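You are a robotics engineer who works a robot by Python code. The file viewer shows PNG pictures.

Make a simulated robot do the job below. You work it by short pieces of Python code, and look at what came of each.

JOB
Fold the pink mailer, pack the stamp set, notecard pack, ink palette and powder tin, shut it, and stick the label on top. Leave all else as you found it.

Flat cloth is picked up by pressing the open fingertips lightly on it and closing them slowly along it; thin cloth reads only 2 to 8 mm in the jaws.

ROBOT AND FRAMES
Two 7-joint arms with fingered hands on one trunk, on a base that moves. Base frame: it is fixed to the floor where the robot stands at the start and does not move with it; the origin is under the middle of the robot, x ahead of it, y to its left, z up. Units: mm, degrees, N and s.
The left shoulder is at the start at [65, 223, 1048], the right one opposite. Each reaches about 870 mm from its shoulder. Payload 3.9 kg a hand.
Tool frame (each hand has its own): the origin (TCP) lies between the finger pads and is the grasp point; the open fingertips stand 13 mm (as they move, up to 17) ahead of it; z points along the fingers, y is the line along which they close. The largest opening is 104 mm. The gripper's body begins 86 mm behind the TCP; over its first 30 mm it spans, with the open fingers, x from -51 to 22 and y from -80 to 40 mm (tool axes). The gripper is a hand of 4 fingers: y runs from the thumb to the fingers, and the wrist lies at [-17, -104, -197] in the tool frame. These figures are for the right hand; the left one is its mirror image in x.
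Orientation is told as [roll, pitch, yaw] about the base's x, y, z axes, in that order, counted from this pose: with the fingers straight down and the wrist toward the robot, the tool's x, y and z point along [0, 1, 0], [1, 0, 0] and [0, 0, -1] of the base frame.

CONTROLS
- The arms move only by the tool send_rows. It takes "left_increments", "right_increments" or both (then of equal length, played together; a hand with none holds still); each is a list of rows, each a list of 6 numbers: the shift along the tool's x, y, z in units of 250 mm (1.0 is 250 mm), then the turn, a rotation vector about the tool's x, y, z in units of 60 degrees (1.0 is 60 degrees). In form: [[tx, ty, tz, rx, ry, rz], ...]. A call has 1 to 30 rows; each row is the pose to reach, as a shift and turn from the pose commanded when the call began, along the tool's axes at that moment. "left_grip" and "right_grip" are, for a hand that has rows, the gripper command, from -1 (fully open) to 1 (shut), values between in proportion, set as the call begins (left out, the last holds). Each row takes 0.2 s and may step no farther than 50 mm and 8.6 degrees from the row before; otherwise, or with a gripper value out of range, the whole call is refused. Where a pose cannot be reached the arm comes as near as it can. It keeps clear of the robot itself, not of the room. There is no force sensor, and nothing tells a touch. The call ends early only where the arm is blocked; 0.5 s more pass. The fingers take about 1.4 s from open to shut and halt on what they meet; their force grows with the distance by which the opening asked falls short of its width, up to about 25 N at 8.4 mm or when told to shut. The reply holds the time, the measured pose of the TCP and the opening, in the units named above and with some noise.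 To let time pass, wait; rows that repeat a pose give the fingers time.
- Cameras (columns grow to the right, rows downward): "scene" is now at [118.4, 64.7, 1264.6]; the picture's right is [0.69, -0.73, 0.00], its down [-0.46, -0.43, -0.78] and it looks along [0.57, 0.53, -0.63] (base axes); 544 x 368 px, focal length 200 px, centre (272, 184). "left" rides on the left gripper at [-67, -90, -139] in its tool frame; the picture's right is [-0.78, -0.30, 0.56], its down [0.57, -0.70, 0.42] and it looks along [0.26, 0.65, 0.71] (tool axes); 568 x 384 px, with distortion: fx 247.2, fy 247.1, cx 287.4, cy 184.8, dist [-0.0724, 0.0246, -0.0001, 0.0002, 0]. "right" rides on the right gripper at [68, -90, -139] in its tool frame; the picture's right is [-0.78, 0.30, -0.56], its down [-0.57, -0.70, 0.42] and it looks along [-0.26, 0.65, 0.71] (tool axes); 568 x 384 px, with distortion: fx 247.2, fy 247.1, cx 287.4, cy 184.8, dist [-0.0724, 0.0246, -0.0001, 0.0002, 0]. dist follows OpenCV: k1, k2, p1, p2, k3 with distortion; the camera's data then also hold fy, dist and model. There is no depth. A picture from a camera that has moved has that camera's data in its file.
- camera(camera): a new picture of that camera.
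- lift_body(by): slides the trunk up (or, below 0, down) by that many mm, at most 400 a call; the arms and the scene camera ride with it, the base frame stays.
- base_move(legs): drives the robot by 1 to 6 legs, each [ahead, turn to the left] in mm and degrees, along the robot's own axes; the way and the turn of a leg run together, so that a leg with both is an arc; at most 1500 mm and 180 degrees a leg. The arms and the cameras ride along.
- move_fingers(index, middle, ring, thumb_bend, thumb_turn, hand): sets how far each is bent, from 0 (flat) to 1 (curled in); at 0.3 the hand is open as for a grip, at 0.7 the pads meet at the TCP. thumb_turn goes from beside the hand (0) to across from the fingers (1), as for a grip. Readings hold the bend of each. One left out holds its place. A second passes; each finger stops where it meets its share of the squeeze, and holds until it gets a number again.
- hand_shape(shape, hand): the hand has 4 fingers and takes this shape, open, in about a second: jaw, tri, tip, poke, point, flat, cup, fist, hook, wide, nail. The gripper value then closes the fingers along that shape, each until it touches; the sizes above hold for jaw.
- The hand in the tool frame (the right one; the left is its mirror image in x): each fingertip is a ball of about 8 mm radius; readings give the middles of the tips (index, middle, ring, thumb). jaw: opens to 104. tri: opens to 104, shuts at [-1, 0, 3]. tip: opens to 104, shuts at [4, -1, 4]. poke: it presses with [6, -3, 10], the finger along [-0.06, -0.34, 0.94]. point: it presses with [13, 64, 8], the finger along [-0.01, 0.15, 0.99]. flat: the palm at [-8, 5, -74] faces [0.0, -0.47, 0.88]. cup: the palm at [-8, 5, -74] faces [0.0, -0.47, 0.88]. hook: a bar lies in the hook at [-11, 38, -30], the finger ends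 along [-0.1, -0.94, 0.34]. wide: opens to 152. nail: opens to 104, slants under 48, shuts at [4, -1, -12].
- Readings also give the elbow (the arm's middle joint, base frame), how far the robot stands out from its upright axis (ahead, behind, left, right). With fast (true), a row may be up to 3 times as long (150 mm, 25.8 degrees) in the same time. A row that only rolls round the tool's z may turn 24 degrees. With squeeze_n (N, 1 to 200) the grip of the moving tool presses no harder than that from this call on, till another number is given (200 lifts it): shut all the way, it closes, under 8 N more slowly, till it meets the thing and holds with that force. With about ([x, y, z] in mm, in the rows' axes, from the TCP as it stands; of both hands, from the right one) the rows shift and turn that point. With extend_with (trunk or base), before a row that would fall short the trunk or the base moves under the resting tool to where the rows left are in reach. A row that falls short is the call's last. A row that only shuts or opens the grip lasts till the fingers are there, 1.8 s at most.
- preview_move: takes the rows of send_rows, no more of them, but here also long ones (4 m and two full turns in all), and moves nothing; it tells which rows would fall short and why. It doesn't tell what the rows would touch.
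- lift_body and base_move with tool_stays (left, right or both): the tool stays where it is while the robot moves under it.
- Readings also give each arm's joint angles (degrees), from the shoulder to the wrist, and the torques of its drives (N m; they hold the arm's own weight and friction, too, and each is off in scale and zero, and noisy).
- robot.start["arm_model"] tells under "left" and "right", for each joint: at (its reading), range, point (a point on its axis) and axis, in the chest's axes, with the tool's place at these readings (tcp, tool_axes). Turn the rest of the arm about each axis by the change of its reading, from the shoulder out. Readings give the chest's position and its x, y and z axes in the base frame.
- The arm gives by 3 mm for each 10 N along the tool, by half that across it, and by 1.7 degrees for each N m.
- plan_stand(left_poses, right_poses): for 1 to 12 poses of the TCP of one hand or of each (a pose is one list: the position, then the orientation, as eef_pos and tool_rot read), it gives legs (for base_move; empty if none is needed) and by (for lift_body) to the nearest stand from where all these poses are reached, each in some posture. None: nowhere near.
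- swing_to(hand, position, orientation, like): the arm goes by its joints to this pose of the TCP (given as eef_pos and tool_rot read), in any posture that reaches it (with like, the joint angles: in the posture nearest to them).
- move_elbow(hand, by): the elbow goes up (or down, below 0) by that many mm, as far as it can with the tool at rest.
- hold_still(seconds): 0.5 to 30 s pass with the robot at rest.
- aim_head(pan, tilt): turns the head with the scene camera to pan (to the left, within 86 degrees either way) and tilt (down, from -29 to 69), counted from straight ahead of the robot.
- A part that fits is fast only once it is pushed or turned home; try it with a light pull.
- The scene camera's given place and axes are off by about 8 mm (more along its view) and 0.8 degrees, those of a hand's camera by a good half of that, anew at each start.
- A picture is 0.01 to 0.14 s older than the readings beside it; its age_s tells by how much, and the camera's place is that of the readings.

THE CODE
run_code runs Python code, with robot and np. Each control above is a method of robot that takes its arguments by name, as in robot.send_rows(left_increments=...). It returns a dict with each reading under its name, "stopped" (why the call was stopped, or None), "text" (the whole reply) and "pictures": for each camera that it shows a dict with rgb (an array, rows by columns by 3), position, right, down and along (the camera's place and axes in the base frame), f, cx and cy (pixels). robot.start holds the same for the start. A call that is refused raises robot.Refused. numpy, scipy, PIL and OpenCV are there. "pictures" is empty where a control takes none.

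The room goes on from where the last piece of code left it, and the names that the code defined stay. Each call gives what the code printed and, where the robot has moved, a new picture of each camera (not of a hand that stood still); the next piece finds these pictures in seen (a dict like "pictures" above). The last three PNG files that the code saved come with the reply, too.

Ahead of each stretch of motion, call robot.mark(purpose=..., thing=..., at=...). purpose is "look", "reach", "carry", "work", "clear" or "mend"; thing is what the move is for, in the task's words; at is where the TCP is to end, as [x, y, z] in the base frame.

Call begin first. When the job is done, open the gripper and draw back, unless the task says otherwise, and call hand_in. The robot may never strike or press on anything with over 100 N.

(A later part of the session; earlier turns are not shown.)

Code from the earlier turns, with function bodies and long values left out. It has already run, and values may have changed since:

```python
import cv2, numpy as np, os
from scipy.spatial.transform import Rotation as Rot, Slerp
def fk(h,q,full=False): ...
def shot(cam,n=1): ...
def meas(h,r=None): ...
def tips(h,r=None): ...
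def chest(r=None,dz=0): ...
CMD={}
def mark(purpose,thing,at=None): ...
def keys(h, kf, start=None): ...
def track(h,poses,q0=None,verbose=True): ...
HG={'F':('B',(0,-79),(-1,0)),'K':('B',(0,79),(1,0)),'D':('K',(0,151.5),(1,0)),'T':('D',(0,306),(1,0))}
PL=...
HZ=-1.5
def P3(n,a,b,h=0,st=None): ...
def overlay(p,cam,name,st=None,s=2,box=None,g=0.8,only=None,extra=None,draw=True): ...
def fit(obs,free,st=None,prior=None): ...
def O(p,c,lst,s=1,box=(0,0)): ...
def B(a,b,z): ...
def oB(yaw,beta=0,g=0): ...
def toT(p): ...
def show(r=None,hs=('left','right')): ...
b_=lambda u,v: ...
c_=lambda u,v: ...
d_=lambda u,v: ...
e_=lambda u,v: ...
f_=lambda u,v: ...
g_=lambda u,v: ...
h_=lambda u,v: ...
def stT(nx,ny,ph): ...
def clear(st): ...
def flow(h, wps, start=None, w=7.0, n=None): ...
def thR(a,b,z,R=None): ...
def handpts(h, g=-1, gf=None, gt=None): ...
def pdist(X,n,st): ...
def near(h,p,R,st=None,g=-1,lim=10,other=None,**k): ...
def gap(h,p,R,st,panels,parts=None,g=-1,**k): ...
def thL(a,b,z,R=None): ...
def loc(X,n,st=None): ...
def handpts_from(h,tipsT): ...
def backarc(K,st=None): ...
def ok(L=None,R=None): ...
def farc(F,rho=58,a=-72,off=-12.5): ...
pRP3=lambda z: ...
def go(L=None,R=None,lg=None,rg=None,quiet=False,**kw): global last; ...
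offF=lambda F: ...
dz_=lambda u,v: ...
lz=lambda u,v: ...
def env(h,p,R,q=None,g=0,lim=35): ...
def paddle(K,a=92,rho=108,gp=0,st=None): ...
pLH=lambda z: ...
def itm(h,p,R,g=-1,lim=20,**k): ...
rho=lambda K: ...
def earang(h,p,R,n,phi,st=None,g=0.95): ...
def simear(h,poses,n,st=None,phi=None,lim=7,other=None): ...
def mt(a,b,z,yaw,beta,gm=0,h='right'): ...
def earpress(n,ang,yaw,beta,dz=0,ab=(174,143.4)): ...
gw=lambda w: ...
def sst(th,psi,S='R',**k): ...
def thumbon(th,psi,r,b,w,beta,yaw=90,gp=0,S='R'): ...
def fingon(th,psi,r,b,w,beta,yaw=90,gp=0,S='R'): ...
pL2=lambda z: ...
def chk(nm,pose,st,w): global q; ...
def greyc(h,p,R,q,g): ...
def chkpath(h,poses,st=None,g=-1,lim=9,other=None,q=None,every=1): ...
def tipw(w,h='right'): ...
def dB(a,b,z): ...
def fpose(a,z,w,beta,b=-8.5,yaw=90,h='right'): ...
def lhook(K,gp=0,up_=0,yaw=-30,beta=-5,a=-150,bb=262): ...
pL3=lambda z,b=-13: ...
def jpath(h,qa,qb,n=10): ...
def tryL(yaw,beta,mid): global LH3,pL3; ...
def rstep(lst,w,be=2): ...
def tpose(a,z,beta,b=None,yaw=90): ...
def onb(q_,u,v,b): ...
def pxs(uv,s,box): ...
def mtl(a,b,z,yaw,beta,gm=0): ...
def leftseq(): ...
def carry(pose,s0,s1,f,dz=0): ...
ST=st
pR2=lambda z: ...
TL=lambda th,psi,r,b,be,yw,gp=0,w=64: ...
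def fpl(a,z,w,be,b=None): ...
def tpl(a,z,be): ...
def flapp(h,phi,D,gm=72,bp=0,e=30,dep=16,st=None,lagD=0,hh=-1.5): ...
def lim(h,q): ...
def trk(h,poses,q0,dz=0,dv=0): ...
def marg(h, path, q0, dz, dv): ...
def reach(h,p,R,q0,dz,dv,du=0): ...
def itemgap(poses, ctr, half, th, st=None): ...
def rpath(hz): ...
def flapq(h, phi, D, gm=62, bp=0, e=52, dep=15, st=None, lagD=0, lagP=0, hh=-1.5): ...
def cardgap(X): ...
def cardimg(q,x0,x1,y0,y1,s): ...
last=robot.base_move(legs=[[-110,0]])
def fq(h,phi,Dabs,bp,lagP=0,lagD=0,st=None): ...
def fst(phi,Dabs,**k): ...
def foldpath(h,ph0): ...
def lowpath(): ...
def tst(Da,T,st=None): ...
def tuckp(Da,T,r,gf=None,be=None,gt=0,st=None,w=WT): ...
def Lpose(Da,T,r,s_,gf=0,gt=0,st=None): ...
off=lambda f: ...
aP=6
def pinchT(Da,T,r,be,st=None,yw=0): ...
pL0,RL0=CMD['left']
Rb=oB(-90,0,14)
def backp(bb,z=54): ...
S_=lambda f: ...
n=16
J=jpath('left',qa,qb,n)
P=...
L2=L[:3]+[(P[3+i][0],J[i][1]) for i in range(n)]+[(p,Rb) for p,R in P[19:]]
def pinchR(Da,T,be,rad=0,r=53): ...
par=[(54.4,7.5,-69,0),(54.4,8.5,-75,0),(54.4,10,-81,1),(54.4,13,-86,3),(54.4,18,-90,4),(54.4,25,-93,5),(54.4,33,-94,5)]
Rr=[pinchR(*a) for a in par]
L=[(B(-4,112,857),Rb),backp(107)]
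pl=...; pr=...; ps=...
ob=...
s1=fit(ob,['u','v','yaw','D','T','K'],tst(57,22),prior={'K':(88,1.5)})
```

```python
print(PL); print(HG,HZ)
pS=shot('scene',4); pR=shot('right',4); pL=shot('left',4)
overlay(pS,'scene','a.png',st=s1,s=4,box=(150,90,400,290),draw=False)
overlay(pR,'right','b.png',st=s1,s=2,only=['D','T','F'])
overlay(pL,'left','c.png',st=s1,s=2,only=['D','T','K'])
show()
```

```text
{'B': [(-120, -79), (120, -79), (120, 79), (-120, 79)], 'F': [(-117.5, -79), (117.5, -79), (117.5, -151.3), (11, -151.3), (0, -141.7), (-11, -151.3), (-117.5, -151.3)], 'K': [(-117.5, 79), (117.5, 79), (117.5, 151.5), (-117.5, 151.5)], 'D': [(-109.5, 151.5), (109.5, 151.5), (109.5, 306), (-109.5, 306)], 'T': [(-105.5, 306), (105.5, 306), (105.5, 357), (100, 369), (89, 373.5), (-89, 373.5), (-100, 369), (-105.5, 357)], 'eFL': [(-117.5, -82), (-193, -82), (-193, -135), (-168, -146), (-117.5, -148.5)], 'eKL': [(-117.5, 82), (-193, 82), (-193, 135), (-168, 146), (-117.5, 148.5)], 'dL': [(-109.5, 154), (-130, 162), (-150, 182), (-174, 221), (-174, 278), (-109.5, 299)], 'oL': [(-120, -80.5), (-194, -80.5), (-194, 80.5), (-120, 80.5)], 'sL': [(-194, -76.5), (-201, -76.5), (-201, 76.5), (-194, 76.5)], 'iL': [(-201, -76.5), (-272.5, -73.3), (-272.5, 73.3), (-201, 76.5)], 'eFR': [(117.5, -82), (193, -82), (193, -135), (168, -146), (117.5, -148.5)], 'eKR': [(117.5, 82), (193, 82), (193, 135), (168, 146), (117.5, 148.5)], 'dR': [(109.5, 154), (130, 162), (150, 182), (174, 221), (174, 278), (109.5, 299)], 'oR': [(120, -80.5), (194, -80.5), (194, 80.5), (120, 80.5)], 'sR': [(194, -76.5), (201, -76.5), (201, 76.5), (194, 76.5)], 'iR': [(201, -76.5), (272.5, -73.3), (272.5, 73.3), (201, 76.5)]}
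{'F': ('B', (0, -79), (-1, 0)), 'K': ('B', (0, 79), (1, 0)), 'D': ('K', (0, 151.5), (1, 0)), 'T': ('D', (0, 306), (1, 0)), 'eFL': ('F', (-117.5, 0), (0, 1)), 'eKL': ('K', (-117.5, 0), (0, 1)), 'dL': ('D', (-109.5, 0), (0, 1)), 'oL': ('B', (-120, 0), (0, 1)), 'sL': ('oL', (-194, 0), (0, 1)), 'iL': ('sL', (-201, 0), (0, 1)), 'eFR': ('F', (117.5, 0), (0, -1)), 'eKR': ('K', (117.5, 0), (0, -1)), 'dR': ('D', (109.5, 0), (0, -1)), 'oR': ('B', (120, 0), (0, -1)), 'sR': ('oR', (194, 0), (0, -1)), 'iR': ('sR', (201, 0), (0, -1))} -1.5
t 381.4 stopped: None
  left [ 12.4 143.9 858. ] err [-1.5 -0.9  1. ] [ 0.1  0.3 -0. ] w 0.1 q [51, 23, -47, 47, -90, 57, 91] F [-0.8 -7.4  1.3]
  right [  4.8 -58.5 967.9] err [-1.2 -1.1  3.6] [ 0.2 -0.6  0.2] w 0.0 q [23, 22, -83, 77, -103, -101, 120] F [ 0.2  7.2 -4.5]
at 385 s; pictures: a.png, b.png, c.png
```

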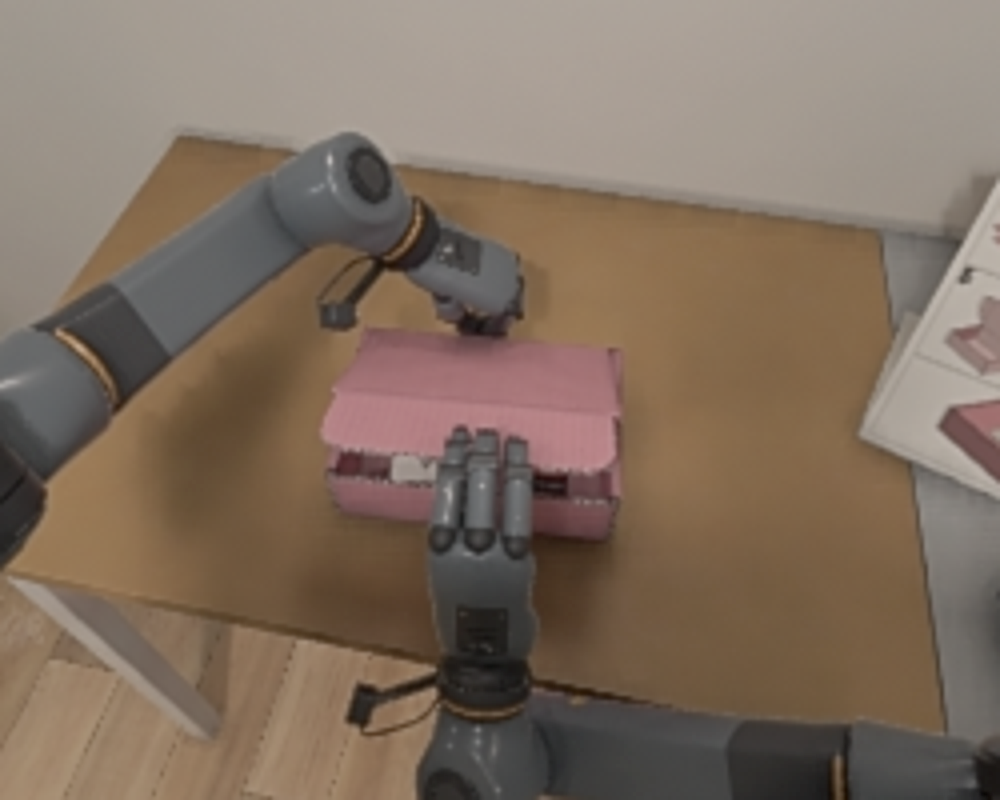

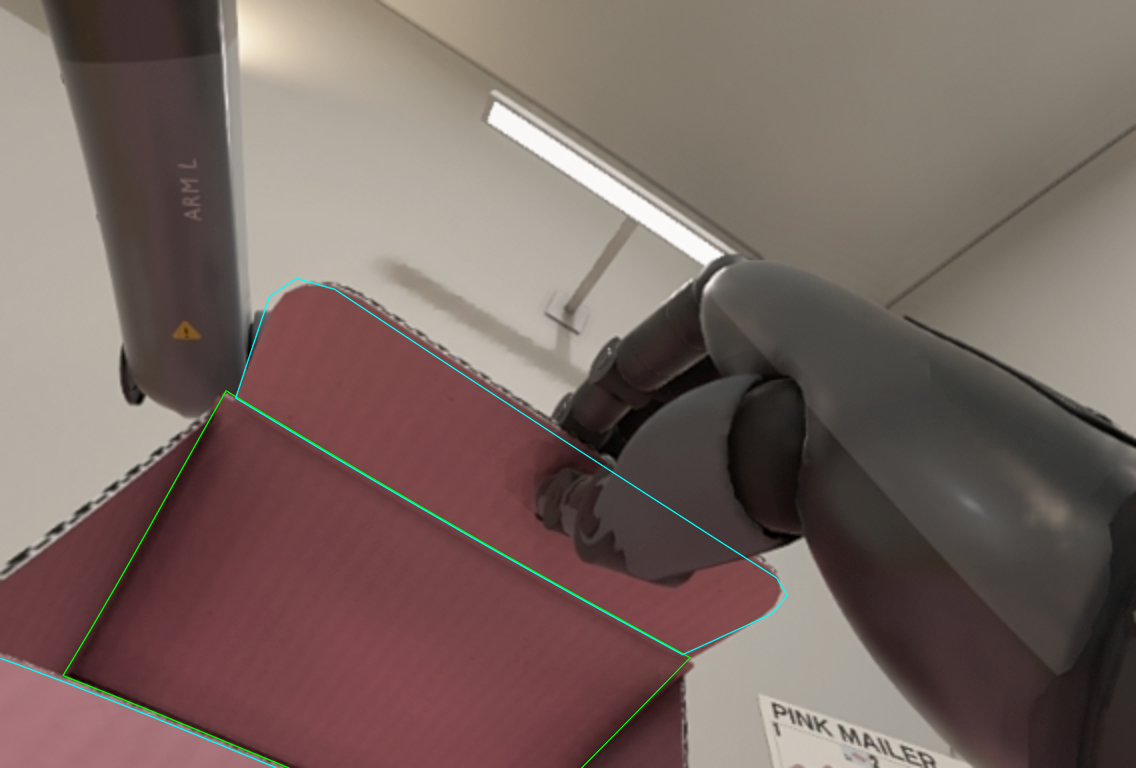

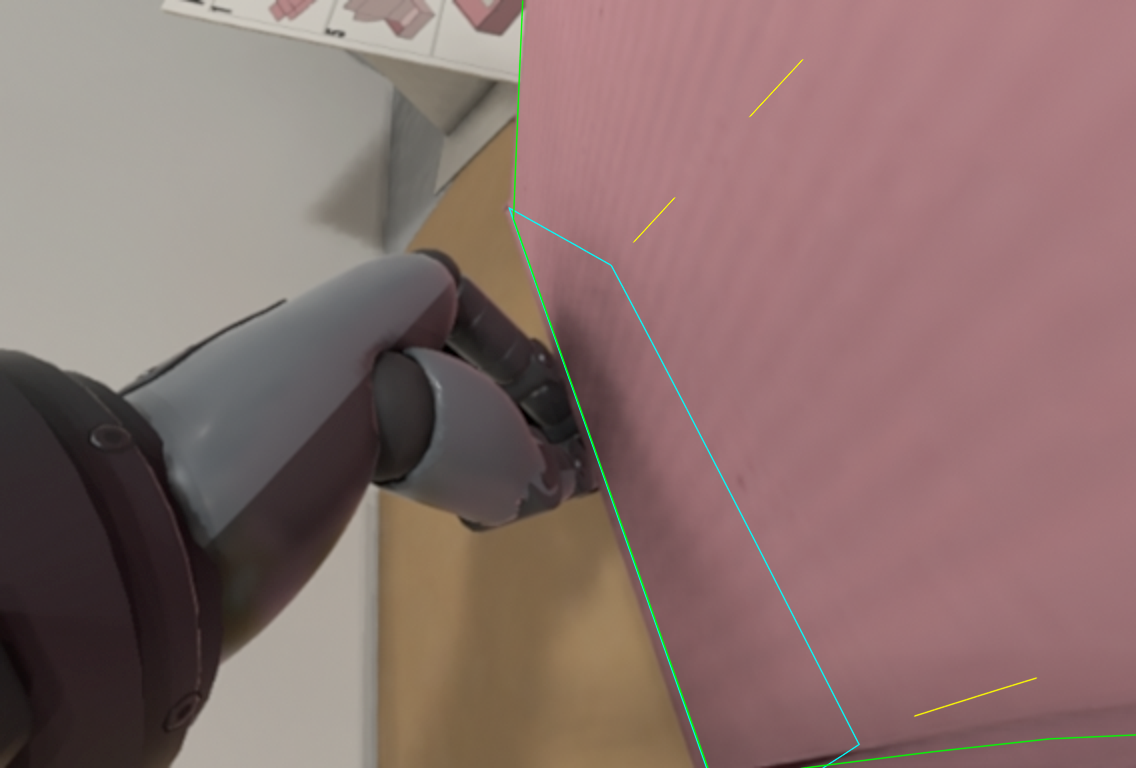

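```python
ST_old=dict(ST); ST.update(s1)
tp=tips('right'); print('tips in T',loc(tp,'T')); print('TCP in T',loc(meas('right')[0],'T'),'cmd',loc(CMD['right'][0],'T'))
print('TCP box',loc(meas('right')[0],'B'),'cmd',loc(CMD['right'][0],'B'))
print('left tips box',loc(tips('left'),'B'))
for Da,T,be,rad in[(56.6,22,-94,0),(56.6,22,-94,3),(56,33,-94,3),(56,42,-94,3),(56,51,-93,3),(56,60,-92,3)]:
    p,R=pinchR(Da,T,be,rad,51); print(Da,T,loc(p,'B'))
print({k:v for k,v in last.items() if k not in('text','pictures')})
```

```text
tips in T [[ -3.1 357.4 -10.8]
 [ 15.5 355.4 -11. ]
 [ 34.4 359.  -11.3]
 [  4.9 355.1   3.3]]
TCP in T [  5.  357.6  -0.1] cmd [  6.1 355.6   3.2]
TCP box [  5.  -99.9 164.9] cmd [  6.1 -98.6 161.3]
left tips box [[ -9.2  96.2  48.9]
 [-10.8 113.2  53.8]
 [-10.2 131.3  61.5]
 [-18.2 103.1  52.4]]
56.6 22 [   6.  -102.1  166.4]
56.6 22 [  6.  -99.5 165. ]
56 33 [  6.  -99.5 157.2]
56 42 [  6.  -99.  149.4]
56 51 [  6.  -97.2 141.7]
56 60 [  6.  -94.2 134.4]
{'stopped': None, 't': 381.4, 'left_eef_pos': [673.6, 576.1, 858.0], 'left_tool_rot': [14.1, 0.3, 19.4], 'left_gripper_width': 0.1, 'left_shape': 'jaw', 'left_bend': [0.7, 0.71, 0.71, 0.7, 1.0], 'left_fingertips': [[-7.1, 4.9, 4.5], [10.7, 4.1, 3.9], [30.1, 5.4, 0.8], [0.9, -3.8, 2.9]], 'left_joint angles': [50.8, 23.3, -46.8, 46.6, -90.5, 56.6, 91.4], 'left_joint torques': [11.91, 2.4, 5.71, 3.65, 2.14, 1.22, 0.14], 'left_elbow': [551.5, 176.1, 1109.0], 'right_eef_pos': [750.6, 388.7, 967.9], 'right_tool_rot': [-172.8, -85.7, -77.5], 'right_gripper_width': 0.0, 'right_shape': 'jaw', 'right_bend': [0.68, 0.69, 0.68, 0.7, 1.0], 'right_fingertips': [[7.9, 10.3, 3.5], [-10.8, 9.8, 4.5], [-29.5, 11.0, 0.2], [0.1, -4.0, 1.5]], 'right_joint angles': [22.8, 21.5, -82.7, 76.6, -103.0, -101.0, 119.8], 'right_joint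 torques': [8.91, -1.1, 5.59, 5.95, 1.33, 0.28, 0.04], 'right_elbow': [1129.5, 282.7, 1002.5], "left joints allow a turn about the tool's z of": [30.0, -50.0], "right joints allow a turn about the tool's z of": [60.0, -200.0], 'trunk travel left (down, up)': [-710.0, 230.0], 'robot x, y, heading': [935.5, -8.1, 113.4], 'stands out': [681.0, 235.0, 357.0, 360.0], 'chest position': [937.6, -10.4, 1257.2], 'chest axes': [[-0.3975, 0.9176, 0.0006], [-0.9176, -0.3975, -0.0001], [0.0001, -0.0006, 1.0]], 'head pan, tilt': [0.1, 52.1]}
at 385 s; pictures: none, as the robot has not moved
```

```python
Rr=keys('right',[(2,*pinchR(55.8,40,-94,3,51)),(4,*pinchR(55.6,50,-93,3,51))])
assert ok(R=Rr)
mark('work','mailer tuck flap',Rr[-1][0])
go(R=Rr,quiet=True); show()
pR=shot('right',3); pS=shot('scene',3)
print(loc(tips('right'),'B'))
sT=tst(56.5,42)
overlay(pR,'right','b.png',st=sT,s=2,only=['D','T','F'])
overlay(pS,'scene','a.png',st=sT,s=6,box=(210,140,330,240),only=['D','T','F','oR','oL'])
```

```text
steps {'right': (np.float64(5.0), np.float64(1.3))} 4
every row is in reach
right fingertips at the last pose, as now bent (base frame): [[742.0, 393.0, 958.0], [760.0, 398.0, 958.0], [780.0, 400.0, 959.0], [750.0, 395.0, 944.0]]
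t 388.7 stopped: None
  left [ 13.  145.6 858.8] err [-0.9  0.9  1.8] [0.2 0.1 0.3] w 0.1 q [51, 23, -47, 46, -90, 56, 91] F [ -2.6 -14.8   1.8]
  right [  2.1 -62.8 950.2] err [-4.  -7.1  3.5] [ 0.7 -0.3  0.1] w 0.1 q [19, 18, -79, 72, -106, -101, 121] F [ 3.  15.6 -8.2]
[[  -4.9 -101.7  157.7]
 [  14.7 -102.2  157.3]
 [  33.3 -105.5  158.7]
 [   3.1 -102.6  144.1]]
at 389 s; pictures: scene, right, b.png, a.png
```

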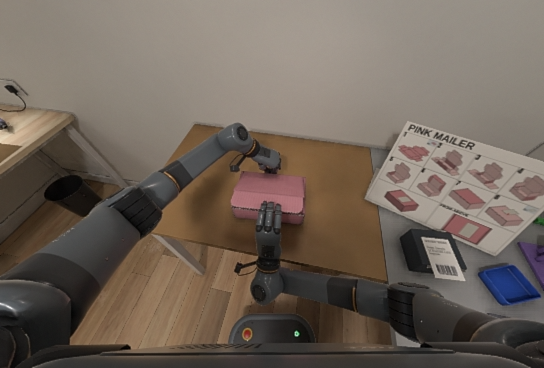

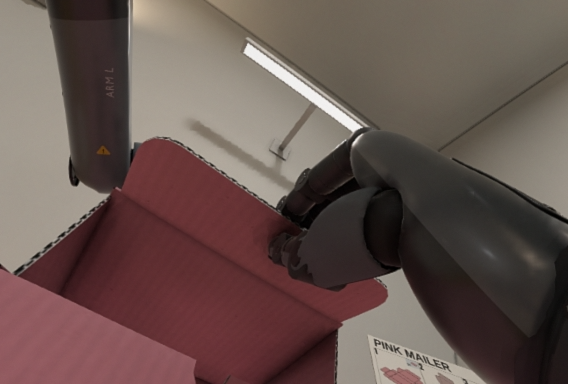

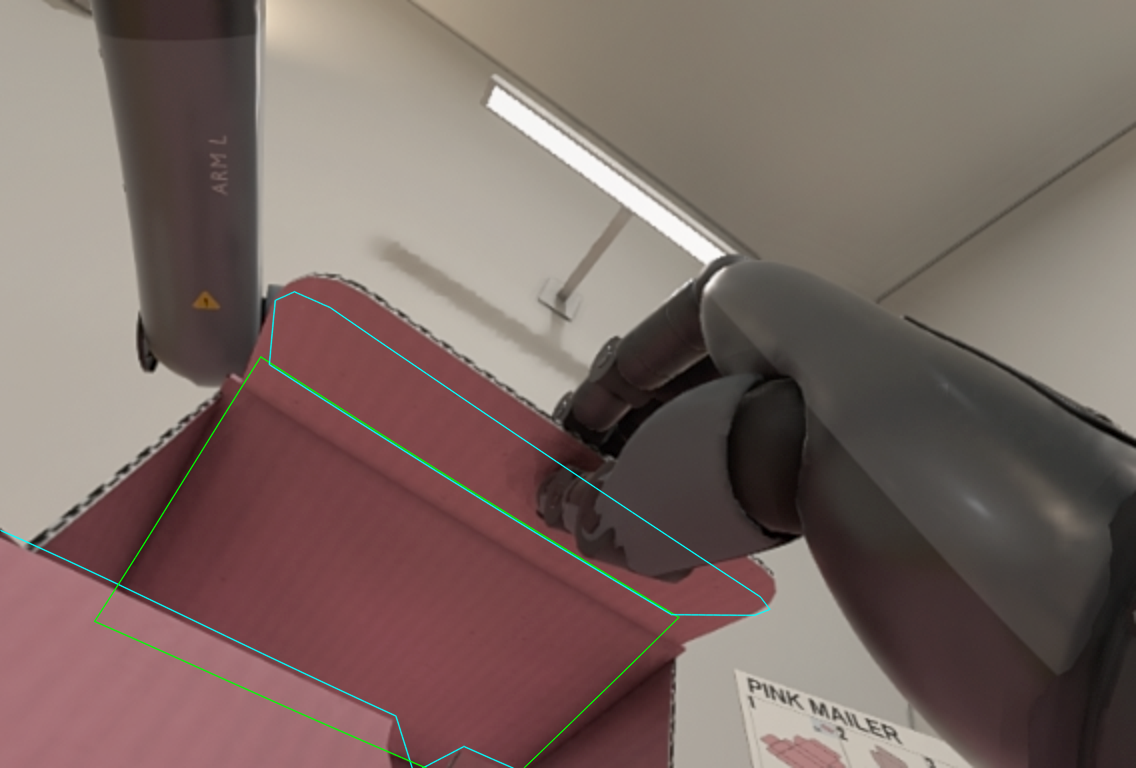

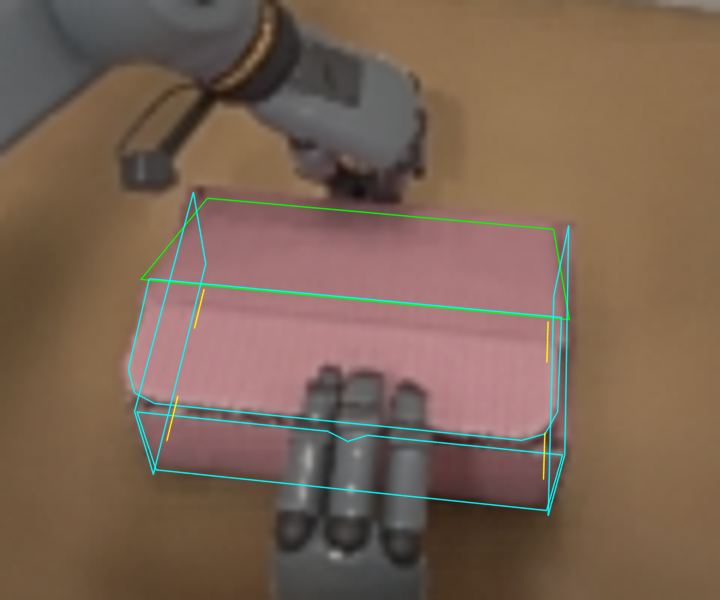

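```python
pL=shot('left',3)
sT=tst(62,24)
overlay(pR,'right','b.png',st=sT,s=3,box=(0,100,420,384),only=['D','T','F','dL','dR'],g=0.6)
overlay(pS,'scene','a.png',st=sT,s=9,box=(215,155,320,235),draw=False)
overlay(pL,'left','c.png',st=sT,s=2,only=['D','T','K'])
```

```text
at 391 s; pictures: b.png, a.png, c.png
```

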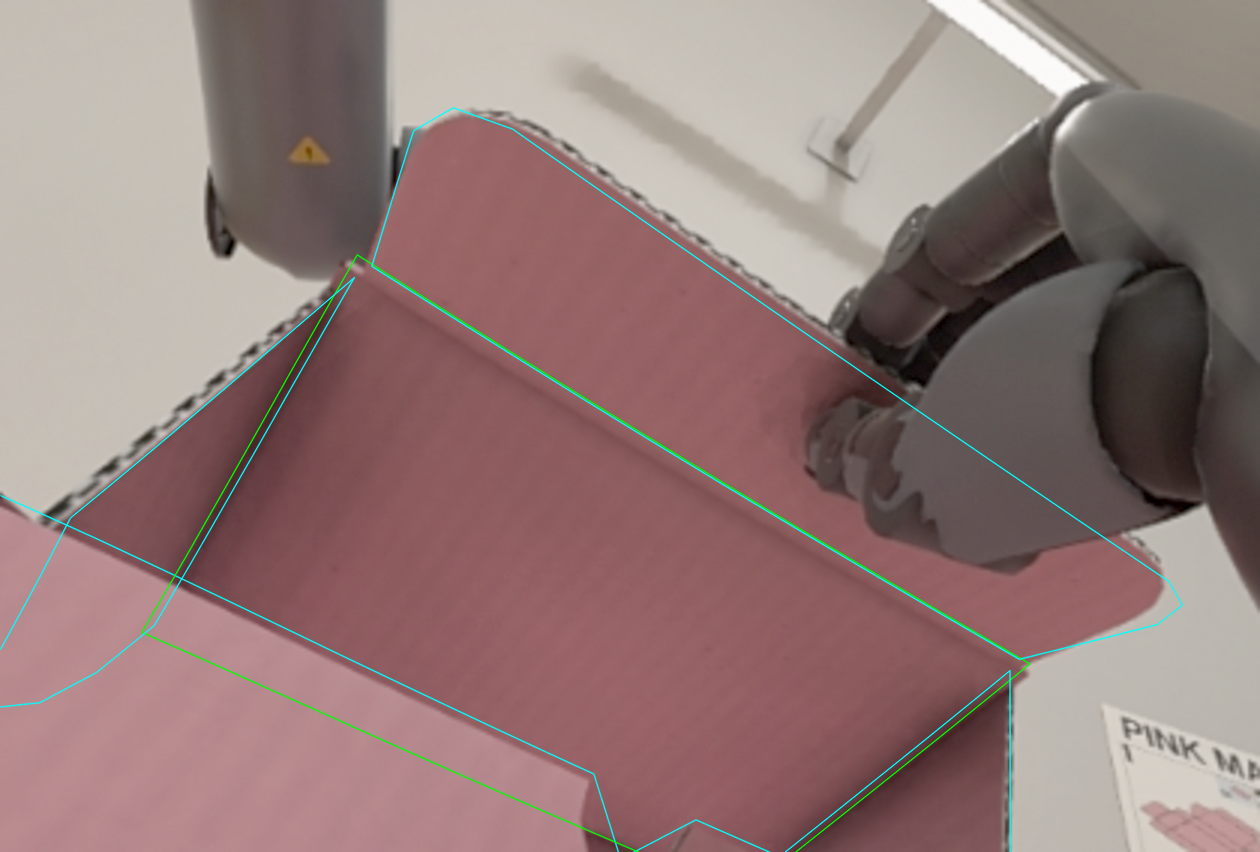

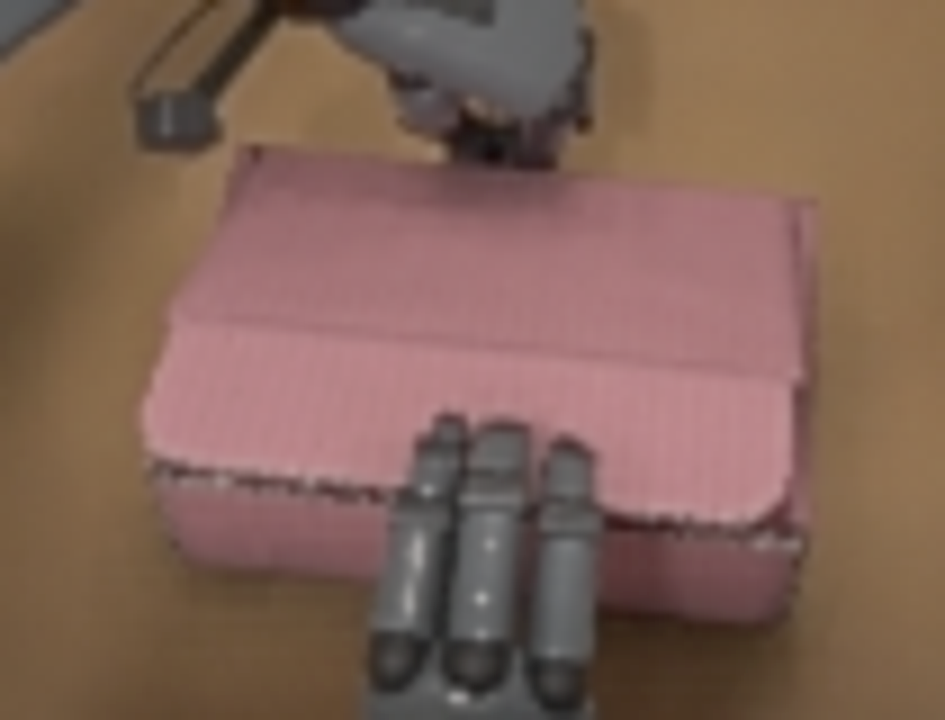

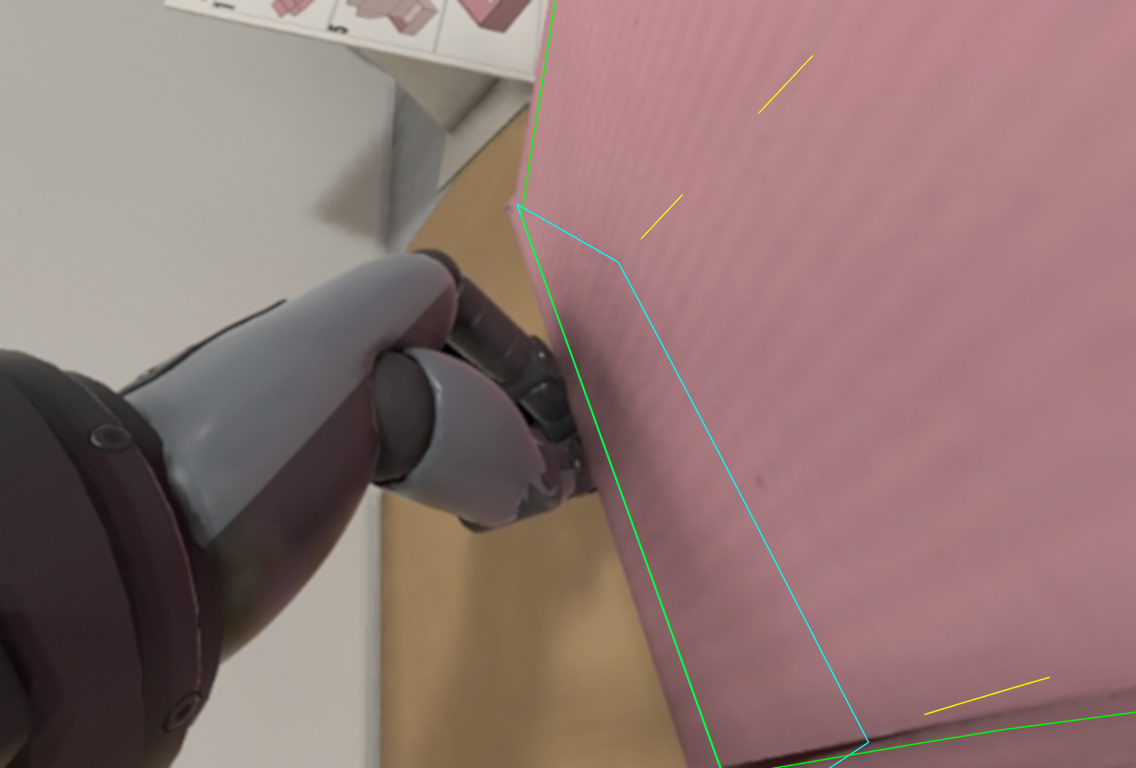

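```python
obs=O(pR,'right',[('D',(-109.5,306),(350,262)),('D',(109.5,306),(1029,675)),('T',(-89,373.5),(503,118)),('T',(-105.5,357),(415,132)),('T',(105.5,357),(1140,615)),('T',(100,369),(1163,585)),('F',(-11,-151.3),(590,778))],3,(0,100))
obs+=O(pS,'scene',[('T',(-105.5,306,-3),(175,320)),('D',(109.5,306,-3),(803,378)),('K',(-117.5,151.5,-3),(240,147)),('K',(117.5,151.5,-3),(815,203)),('F',(117.5,-151.3),(800,545)),('B',(120,-79,-3),(790,625))],9,(215,155))
obs+=O(pL,'left',[('K',(117.5,151.5,-3),(508,207))],2)
s2=fit(obs,['u','v','yaw','K','D','T','rx'],sT,prior={'rx':(0,1)})
print('Dabs',s2['D']+s2['K']-90)
print(loc(tips('right'),'T',s2),loc(tips('left'),'B',s2))
overlay(pR,'right','b.png',st=s2,s=3,box=(0,100,420,384),only=['D','T','F','dL','dR'],g=0.6)
overlay(pS,'scene','a.png',st=s2,s=9,box=(215,155,320,235),only=['D','T','F','K'])
```

```text
{'u': (13.1, 0.7), 'v': (41.5, 2.3), 'yaw': (-8.4, 0.3), 'K': (85.9, 2.1), 'D': (66.4, 2.0), 'T': (17.9, 1.3), 'rx': (0.6, 0.3)} res [-0.8, 1.0, -1.6, -2.4, 3.3, 2.0, -0.4, -0.5, 2.8, -1.2, 2.9, 0.9, -1.3, -0.5, 0.4, -1.1, -0.2, -0.3, 1.4, -0.3, -0.8, -0.4, -0.6, 0.9, -1.4, 1.7, 0.5, 1.6, 0.6]
Dabs 62.30433228026371
[[ -3.5 355.8  -9.4]
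 [ 16.1 355.9  -9. ]
 [ 34.7 359.1  -9.8]
 [  4.5 354.4   4.2]] [[-10.1  98.1  48.6]
 [-11.9 115.2  53.4]
 [-11.8 133.4  60.9]
 [-17.7 105.5  52.8]]
at 391 s; pictures: b.png, a.png
```

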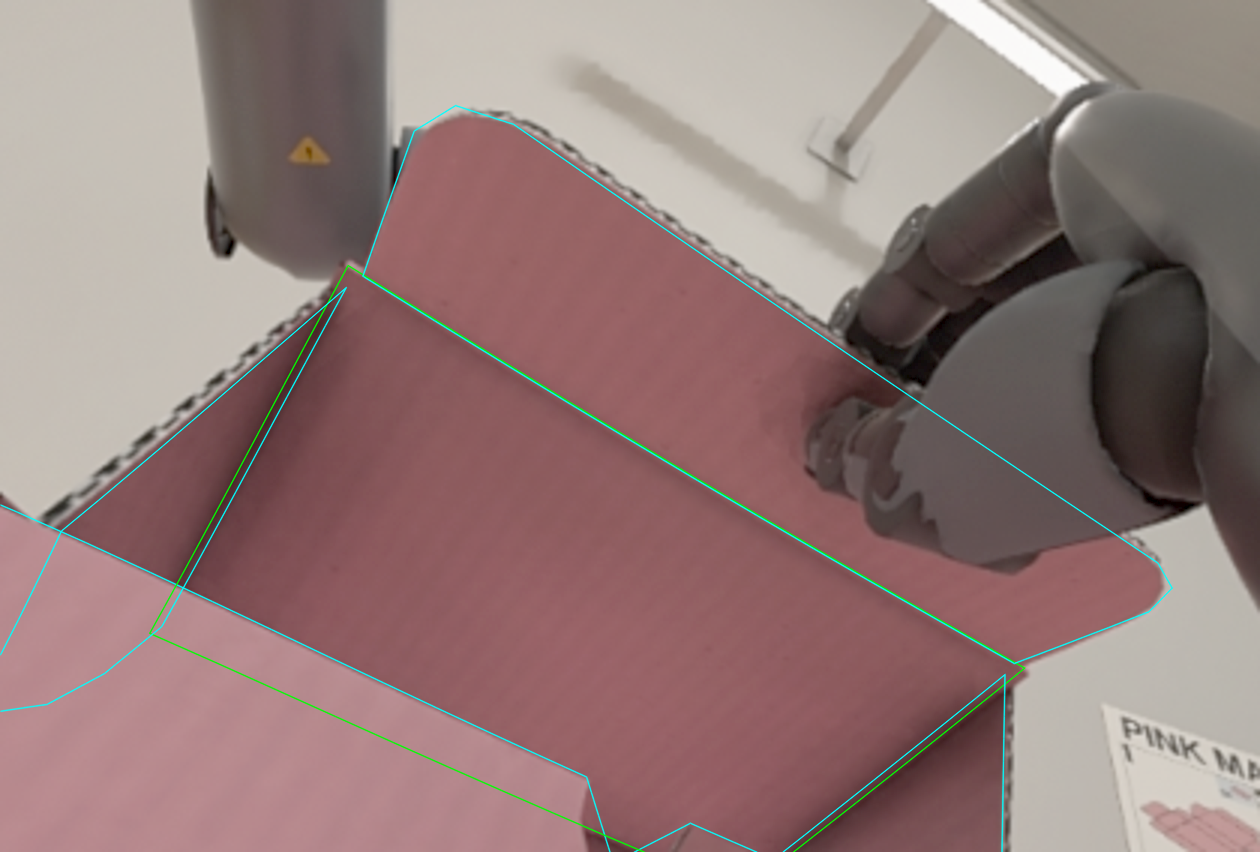

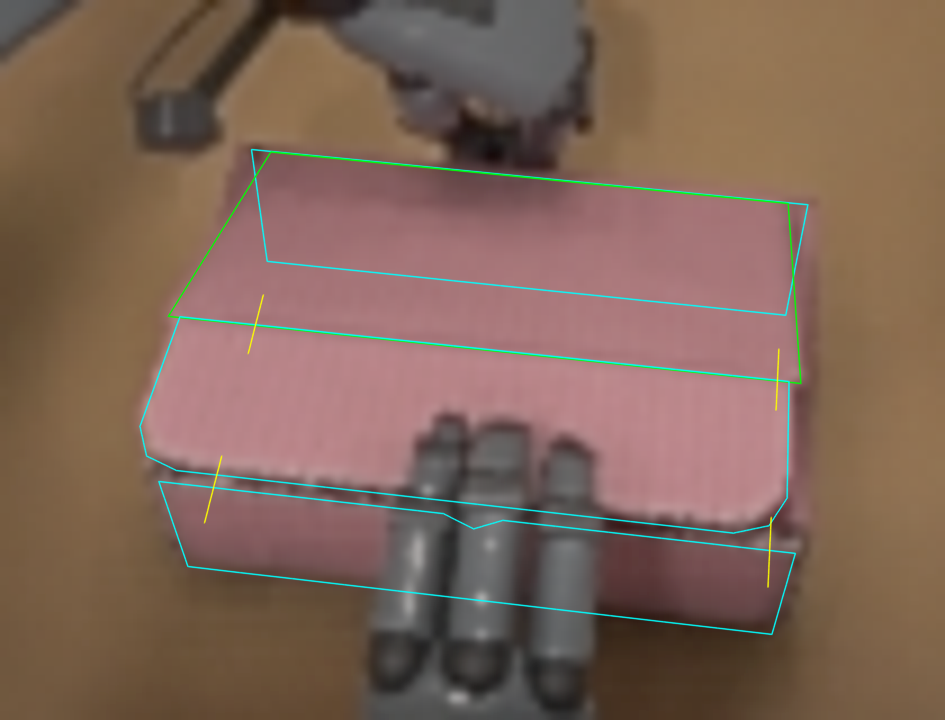

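```python
ST.update(s2); ST['rx']=0; ST['K']=87.5; ST['D']=64.8; ST['v']=42.5
aP=6
print(loc(meas('right')[0],'T'),loc(CMD['right'][0],'B'))
for Da,T,be in[(56,45,-100),(53,47,-106),(50,50,-110),(46,52,-114),(42,55,-118),(38,58,-122)]:
    p,R=pinchR(Da,T,be,2,50); q=track('right',[(p,R)],np.array(last['right_joint angles']),verbose=False)
    print(Da,T,be,loc(p,'B'),q.round().astype(int).tolist(),near('right',p,R,st=tst(Da,T),g=1,lim=25))
```

```text
[  4.6 357.2   2.8] [  7.5 -98.2 143.7]
56 45 -100 [  6.  -96.2 147. ] [21, 15, -77, 64, -110, -105, 125] idx/T-:-2 idxP/T-:23 mid/T-:-2 midP/T-:23 rng/T-:-2 rngP/T-:25 th/T+:-0 thP/T+:8 wrist/table:20
53 47 -106 [  6.  -91.7 154. ] [23, 13, -77, 59, -112, -108, 127] idx/T-:-2 idxP/T-:21 mid/T-:-2 midP/T-:21 rng/T-:-2 rngP/T-:23 th/T+:-0 thP/T+:10 wrist/table:-14 cam/table:15
50 50 -110 [  6.  -86.7 160.1] [24, 12, -76, 55, -114, -110, 128] idx/T-:-2 idxP/T-:20 mid/T-:-2 midP/T-:20 rng/T-:-3 rngP/T-:22 th/T+:-0 thP/T+:11 wrist/table:-47 cam/table:-10
46 52 -114 [  6.  -79.7 169.5] [26, 11, -75, 52, -116, -112, 129] idx/T-:-2 idxP/T-:19 mid/T-:-2 midP/T-:19 rng/T-:-3 rngP/T-:21 th/T+:-1 thP/T+:13 wrist/table:-48 cam/table:-8
42 55 -118 [  6.  -72.1 177.5] [27, 10, -71, 49, -120, -113, 131] idx/T-:-3 idxP/T-:19 mid/T-:-3 midP/T-:19 rng/T-:-4 rngP/T-:21 th/T+:-1 thP/T+:14 wrist/table:-49 cam/table:-7
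38 58 -122 [  6.  -63.9 185. ] [26, 8, -64, 45, -128, -113, 134] idx/T-:-3 idxP/T-:18 mid/T-:-3 midP/T-:18 rng/T-:-4 rngP/T-:20 th/T+:-1 thP/T+:15 wrist/table:-50 cam/table:-5
at 391 s; pictures: none, as the robot has not moved
```

```python
def tgap(h,p,R,g=1):
    N,Pn,Rd=handpts(h,g); X=np.array([toT(x) for x in p+Pn@R.T]); Z=(p+Pn@R.T)[:,2]
    d=np.hypot(np.minimum(X[:,1],0),np.maximum(Z-800,0))-Rd; return f'{N[d.argmin()]}/table:{d.min():.0f}'
Rr=keys('right',[(3,*pinchR(52,25,-98,2,50)),(6,*pinchR(43,33,-103,4,50))])
q=np.array(last['right_joint angles'])
for p,R in Rr+[pinchR(42,46,-102,7,50),pinchR(43,60,-100,8,50)]:
    q=track('right',[(p,R)],q,verbose=False); print(loc(p,'B'),q.round().astype(int).tolist(),tgap('right',p,R))
if ok(R=Rr):
    mark('work','mailer tuck flap',Rr[-1][0])
    go(R=Rr,quiet=True); show()
    pR=shot('right',3); pS=shot('scene',3)
    sT=tst(43,30)
    overlay(pR,'right','b.png',st=sT,s=2,only=['D','T','F'],g=0.6)
    overlay(pS,'scene','a.png',st=sT,s=9,box=(215,145,320,235),only=['D','T','F','K'])
```

```text
[  7.  -96.2 156.5] [19, 18, -78, 72, -107, -100, 121] wrist/table:47
[  6.5 -93.3 167.6] [20, 18, -76, 73, -108, -100, 120] wrist/table:47
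[  6.  -89.6 176.3] [20, 18, -75, 73, -109, -100, 120] wrist/table:44
[  5.7 -85.  183.4] [21, 18, -74, 73, -110, -100, 120] wrist/table:38
[  5.8 -78.8 189.2] [21, 18, -73, 72, -111, -100, 121] wrist/table:31
[  6.  -71.6 193.3] [22, 18, -72, 71, -112, -100, 122] wrist/table:22
[  6.  -68.6 183.1] [22, 17, -72, 69, -112, -100, 123] wrist/table:17
[  6.  -68.3 168.2] [20, 16, -72, 67, -112, -99, 125] wrist/table:14
steps {'right': (np.float64(12.9), np.float64(1.7))} 6
every row is in reach
right fingertips at the last pose, as now bent (base frame): [[733.0, 417.0, 1008.0], [752.0, 421.0, 1008.0], [771.0, 422.0, 1009.0], [741.0, 420.0, 994.0]]
ENDED EARLY stopped in row 6 (right hand): the arm was blocked; the commanded pose is now the measured one {'stopped in row 6 (right hand)': 'the arm was blocked; the commanded pose is now the measured one'}
t 395.2 stopped: stopped in row 6 (right hand): the arm was blocked; the commanded pose is now the measured one
  right [  2.8 -48.2 991.1] err [0. 0. 0.] [0. 0. 0.] w 0.0 q [23, 19, -78, 74, -108, -101, 119] F [ 3.5  2.4 -9. ]
Traceback (most recent call last):
  File "code232", line 10, in <module>
    go(R=Rr,quiet=True); show()
    ~~^^^^^^^^^^^^^^^^^
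  File "code58", line 16, in go
    show(hs=tuple(d)); raise RuntimeError('call ended early')
                       ^^^^^^^^^^^^^^^^^^^^^^^^^^^^^^^^^^^^^^
RuntimeError: call ended early
at 395 s; pictures: scene, right, left
```

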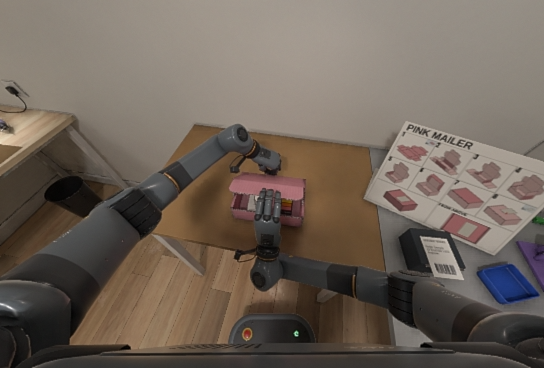

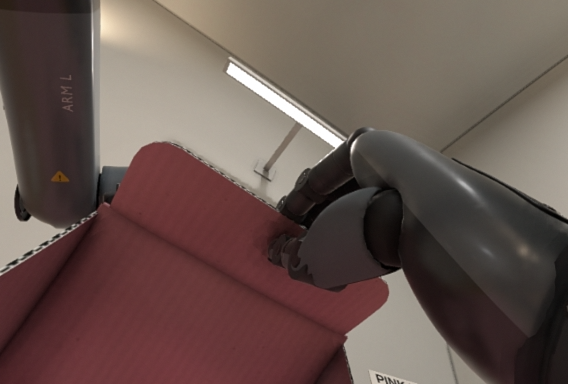

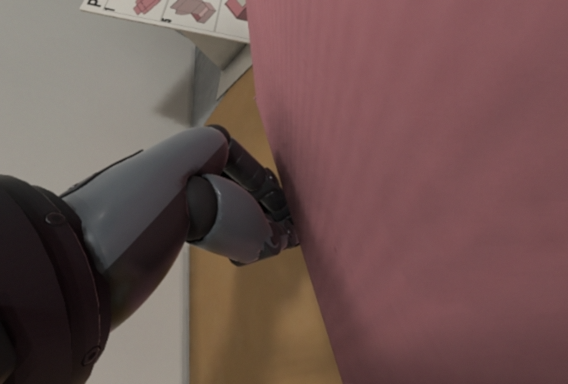

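```python
show(); p,R=meas('right'); print(loc(p,'B'), Rot.from_matrix(oB(0,-90,0).T@R).as_rotvec(degrees=True))
c,A=chest(); q=last['right_joint angles']; pp,RR,pts,axs=fk('right',q,True)
for i in(3,4,5,6): print(i,(A@pts[i]+c).round(),(A@axs[i]).round(2),toT(A@pts[i]+c).round())
print(last['right_joint torques'])
pR=shot('right',3); pS=shot('scene',4); pL=shot('left',2)
sT=tst(47,25)
overlay(pR,'right','b.png',st=sT,s=2,only=['D','T','F'],g=0.6)
overlay(pS,'scene','a.png',st=sT,s=6,box=(200,145,400,320),only=['D','T','F','K'],extra=[A@pts[5]+c,A@pts[3]+c])
overlay(pL,'left','c.png',st=sT,s=2,only=['D','T','K'])
```

```text
t 395.2 stopped: stopped in row 6 (right hand): the arm was blocked; the commanded pose is now the measured one
  left [ 16.5 140.4 859.2] err [ 2.7 -4.4  2.2] [ 0.1  0.3 -0.2] w 0.1 q [51, 23, -47, 46, -90, 57, 91] F [ 0.  -0.3 -0.5]
  right [  2.8 -48.2 991.1] err [0. 0. 0.] [0. 0. 0.] w 0.0 q [23, 19, -78, 74, -108, -101, 119] F [ 3.5  2.4 -9. ]
[  3.1 -91.2 188.1] [-9.7   0.91  0.13]
3 [ 296. -310. 1001.] [0.11 0.89 0.44] [ 324.  -87. 1001.]
4 [ 223. -265.  927.] [-0.82  0.33 -0.47] [243. -59. 927.]
5 [  -2. -224.  855.] [-0.57 -0.57  0.6 ] [ 15. -69. 855.]
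6 [   3. -186.  895.] [0.09 0.68 0.73] [ 11. -32. 895.]
[9.15, -0.51, 4.29, -2.41, 0.02, -0.58, 0.09]
at 398 s; pictures: b.png, a.png, c.png
```

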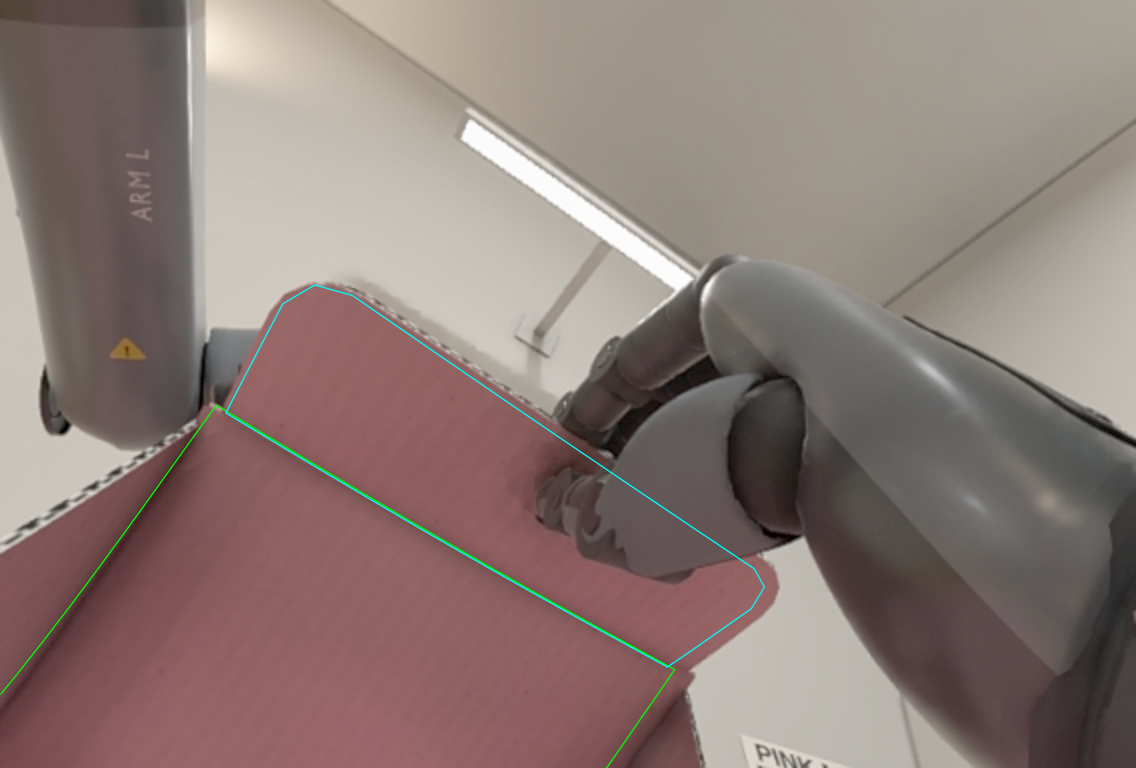

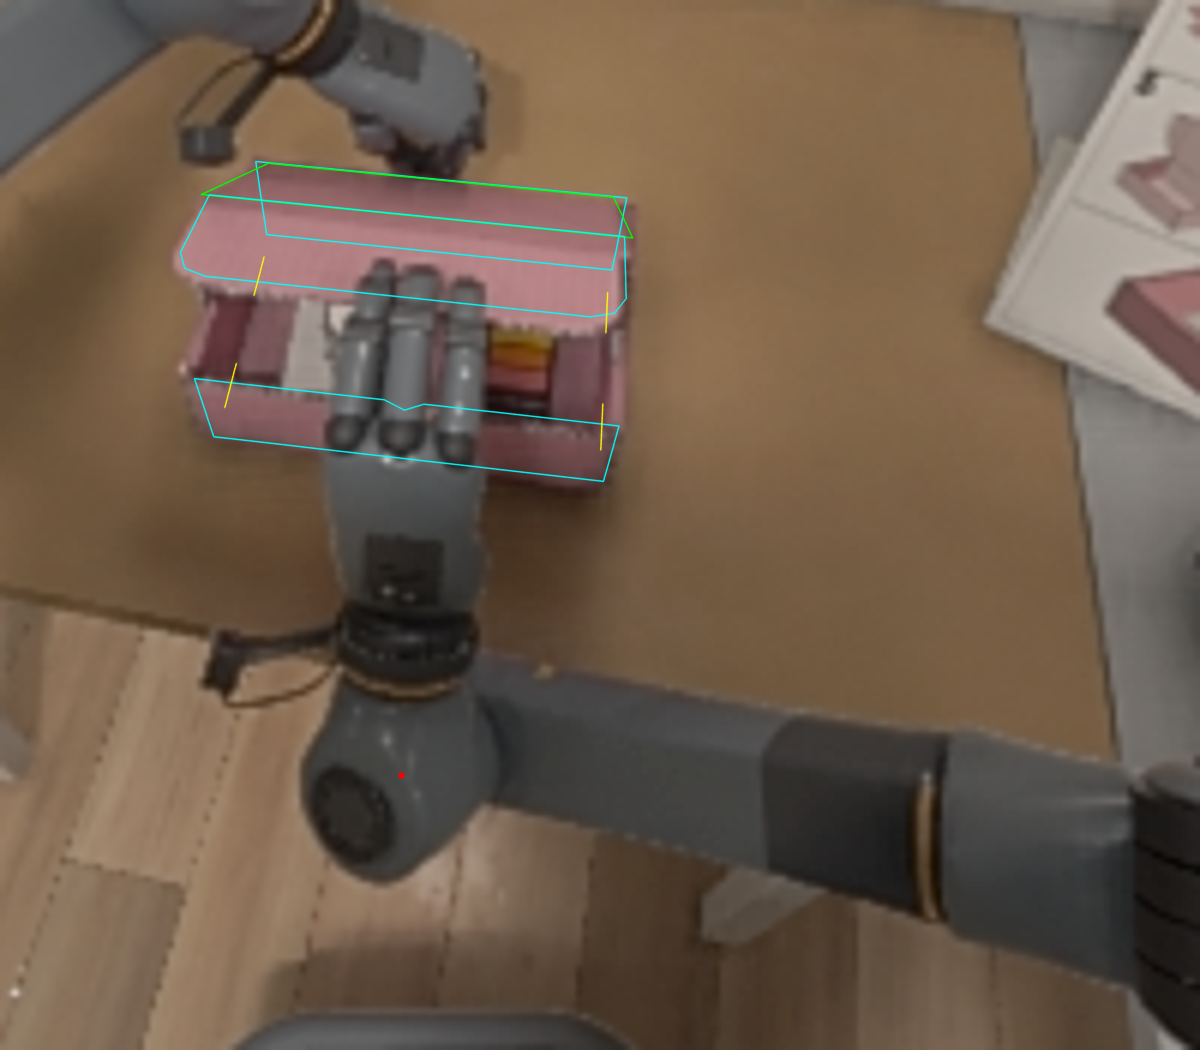

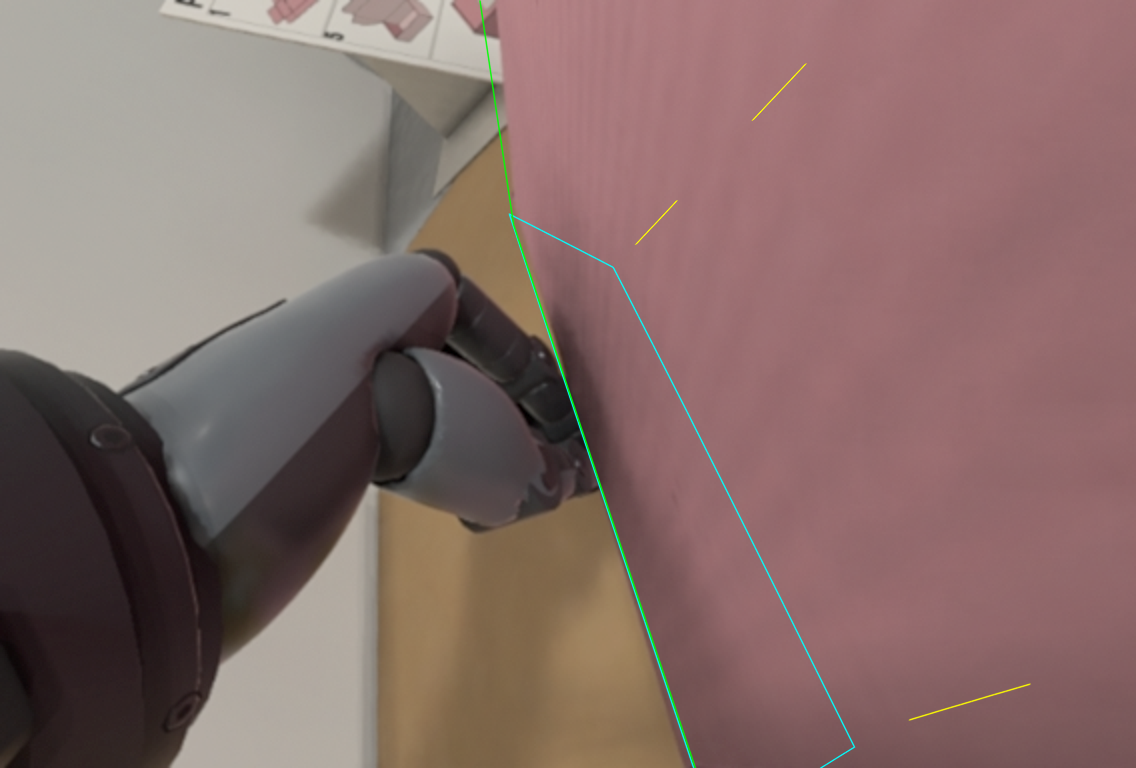

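```python
print(last['robot x, y, heading'],last['chest position'],last['chest axes'])
obs=O(pR,'right',[('D',(-109.5,306),(213,403)),('D',(109.5,306),(695,678)),('T',(-89,373.5),(345,287)),('T',(-105.5,357),(281,303)),('T',(105.5,357),(765,612)),('T',(100,369),(778,585))],2)
obs+=O(pS,'scene',[('K',(-117.5,151.5,-3),(250,162)),('K',(117.5,151.5,-3),(634,203)),('F',(117.5,-151.3),(622,423)),('F',(-117.5,-151.3),(186,371)),('B',(120,-79,-3),(603,488)),('T',(-89,373.5),(203,292)),('T',(89,373.5),(590,333))],6,(200,145))
obs+=O(pL,'left',[('K',(117.5,151.5,-3),(510,212))],2)
s3=fit(obs,['u','v','yaw','K','D','T','rx'],sT,prior={'rx':(0,1),'K':(88.5,1.5)})
print('Dabs',s3['D']+s3['K']-90); print(loc(tips('right'),'T',s3),loc(tips('left'),'B',s3))
def hgap(h,q):
    c,A=chest(); pp,RR,pts,axs=fk(h,q,True); w=A@pts[5]+c; ax=A@axs[5]
    e1=np.cross(ax,[0,0,1.]); e1/=np.linalg.norm(e1); e2=np.cross(ax,e1); t=np.linspace(0,2*np.pi,24)
    X=np.vstack([w+s*76*ax+45*(np.outer(np.cos(t),e1)+np.outer(np.sin(t),e2)) for s in(-1,-.5,0,.5,1)])
    Y=np.array([toT(x)[1] for x in X]); d=np.where((Y>0)&(X[:,2]<800),-np.minimum(Y,800-X[:,2]),np.hypot(np.minimum(Y,0),np.maximum(X[:,2]-800,0)))
    return round(d.min())
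print(hgap('right',last['right_joint angles']),hgap('right',[19, 18, -79, 72, -106, -101, 121]))
```

```text
[935.3, -7.7, 113.3] [940.4, -12.4, 1257.7] [[-0.396, 0.9182, 0.0043], [-0.9182, -0.3961, 0.0015], [0.0031, -0.0034, 1.0]]
{'u': (13.9, 0.6), 'v': (41.8, 1.9), 'yaw': (-9.1, 0.3), 'K': (89.5, 1.3), 'D': (49.4, 1.4), 'T': (22.3, 1.4), 'rx': (-0.1, 0.5)} res [-1.1, 1.4, -4.3, -1.1, 3.1, 0.9, -0.9, -2.2, 0.2, -0.6, 0.3, 1.6, 1.5, -0.4, -0.8, -0.6, -0.6, 0.9, 1.4, 0.9, 0.6, -0.0, -0.1, -0.7, -0.3, -0.1, 0.0, -1.2, -0.1, 0.7]
Dabs 48.937167611204416
[[ -4.7 364.3  -9.3]
 [ 14.1 362.9  -9.6]
 [ 34.5 368.2  -9.6]
 [  4.  358.4   4.5]] [[ -7.8  92.2  50.3]
 [ -9.7 109.2  55.2]
 [ -9.6 127.3  63. ]
 [-15.4  98.7  55.1]]
1 17
at 398 s; pictures: none, as the robot has not moved
```

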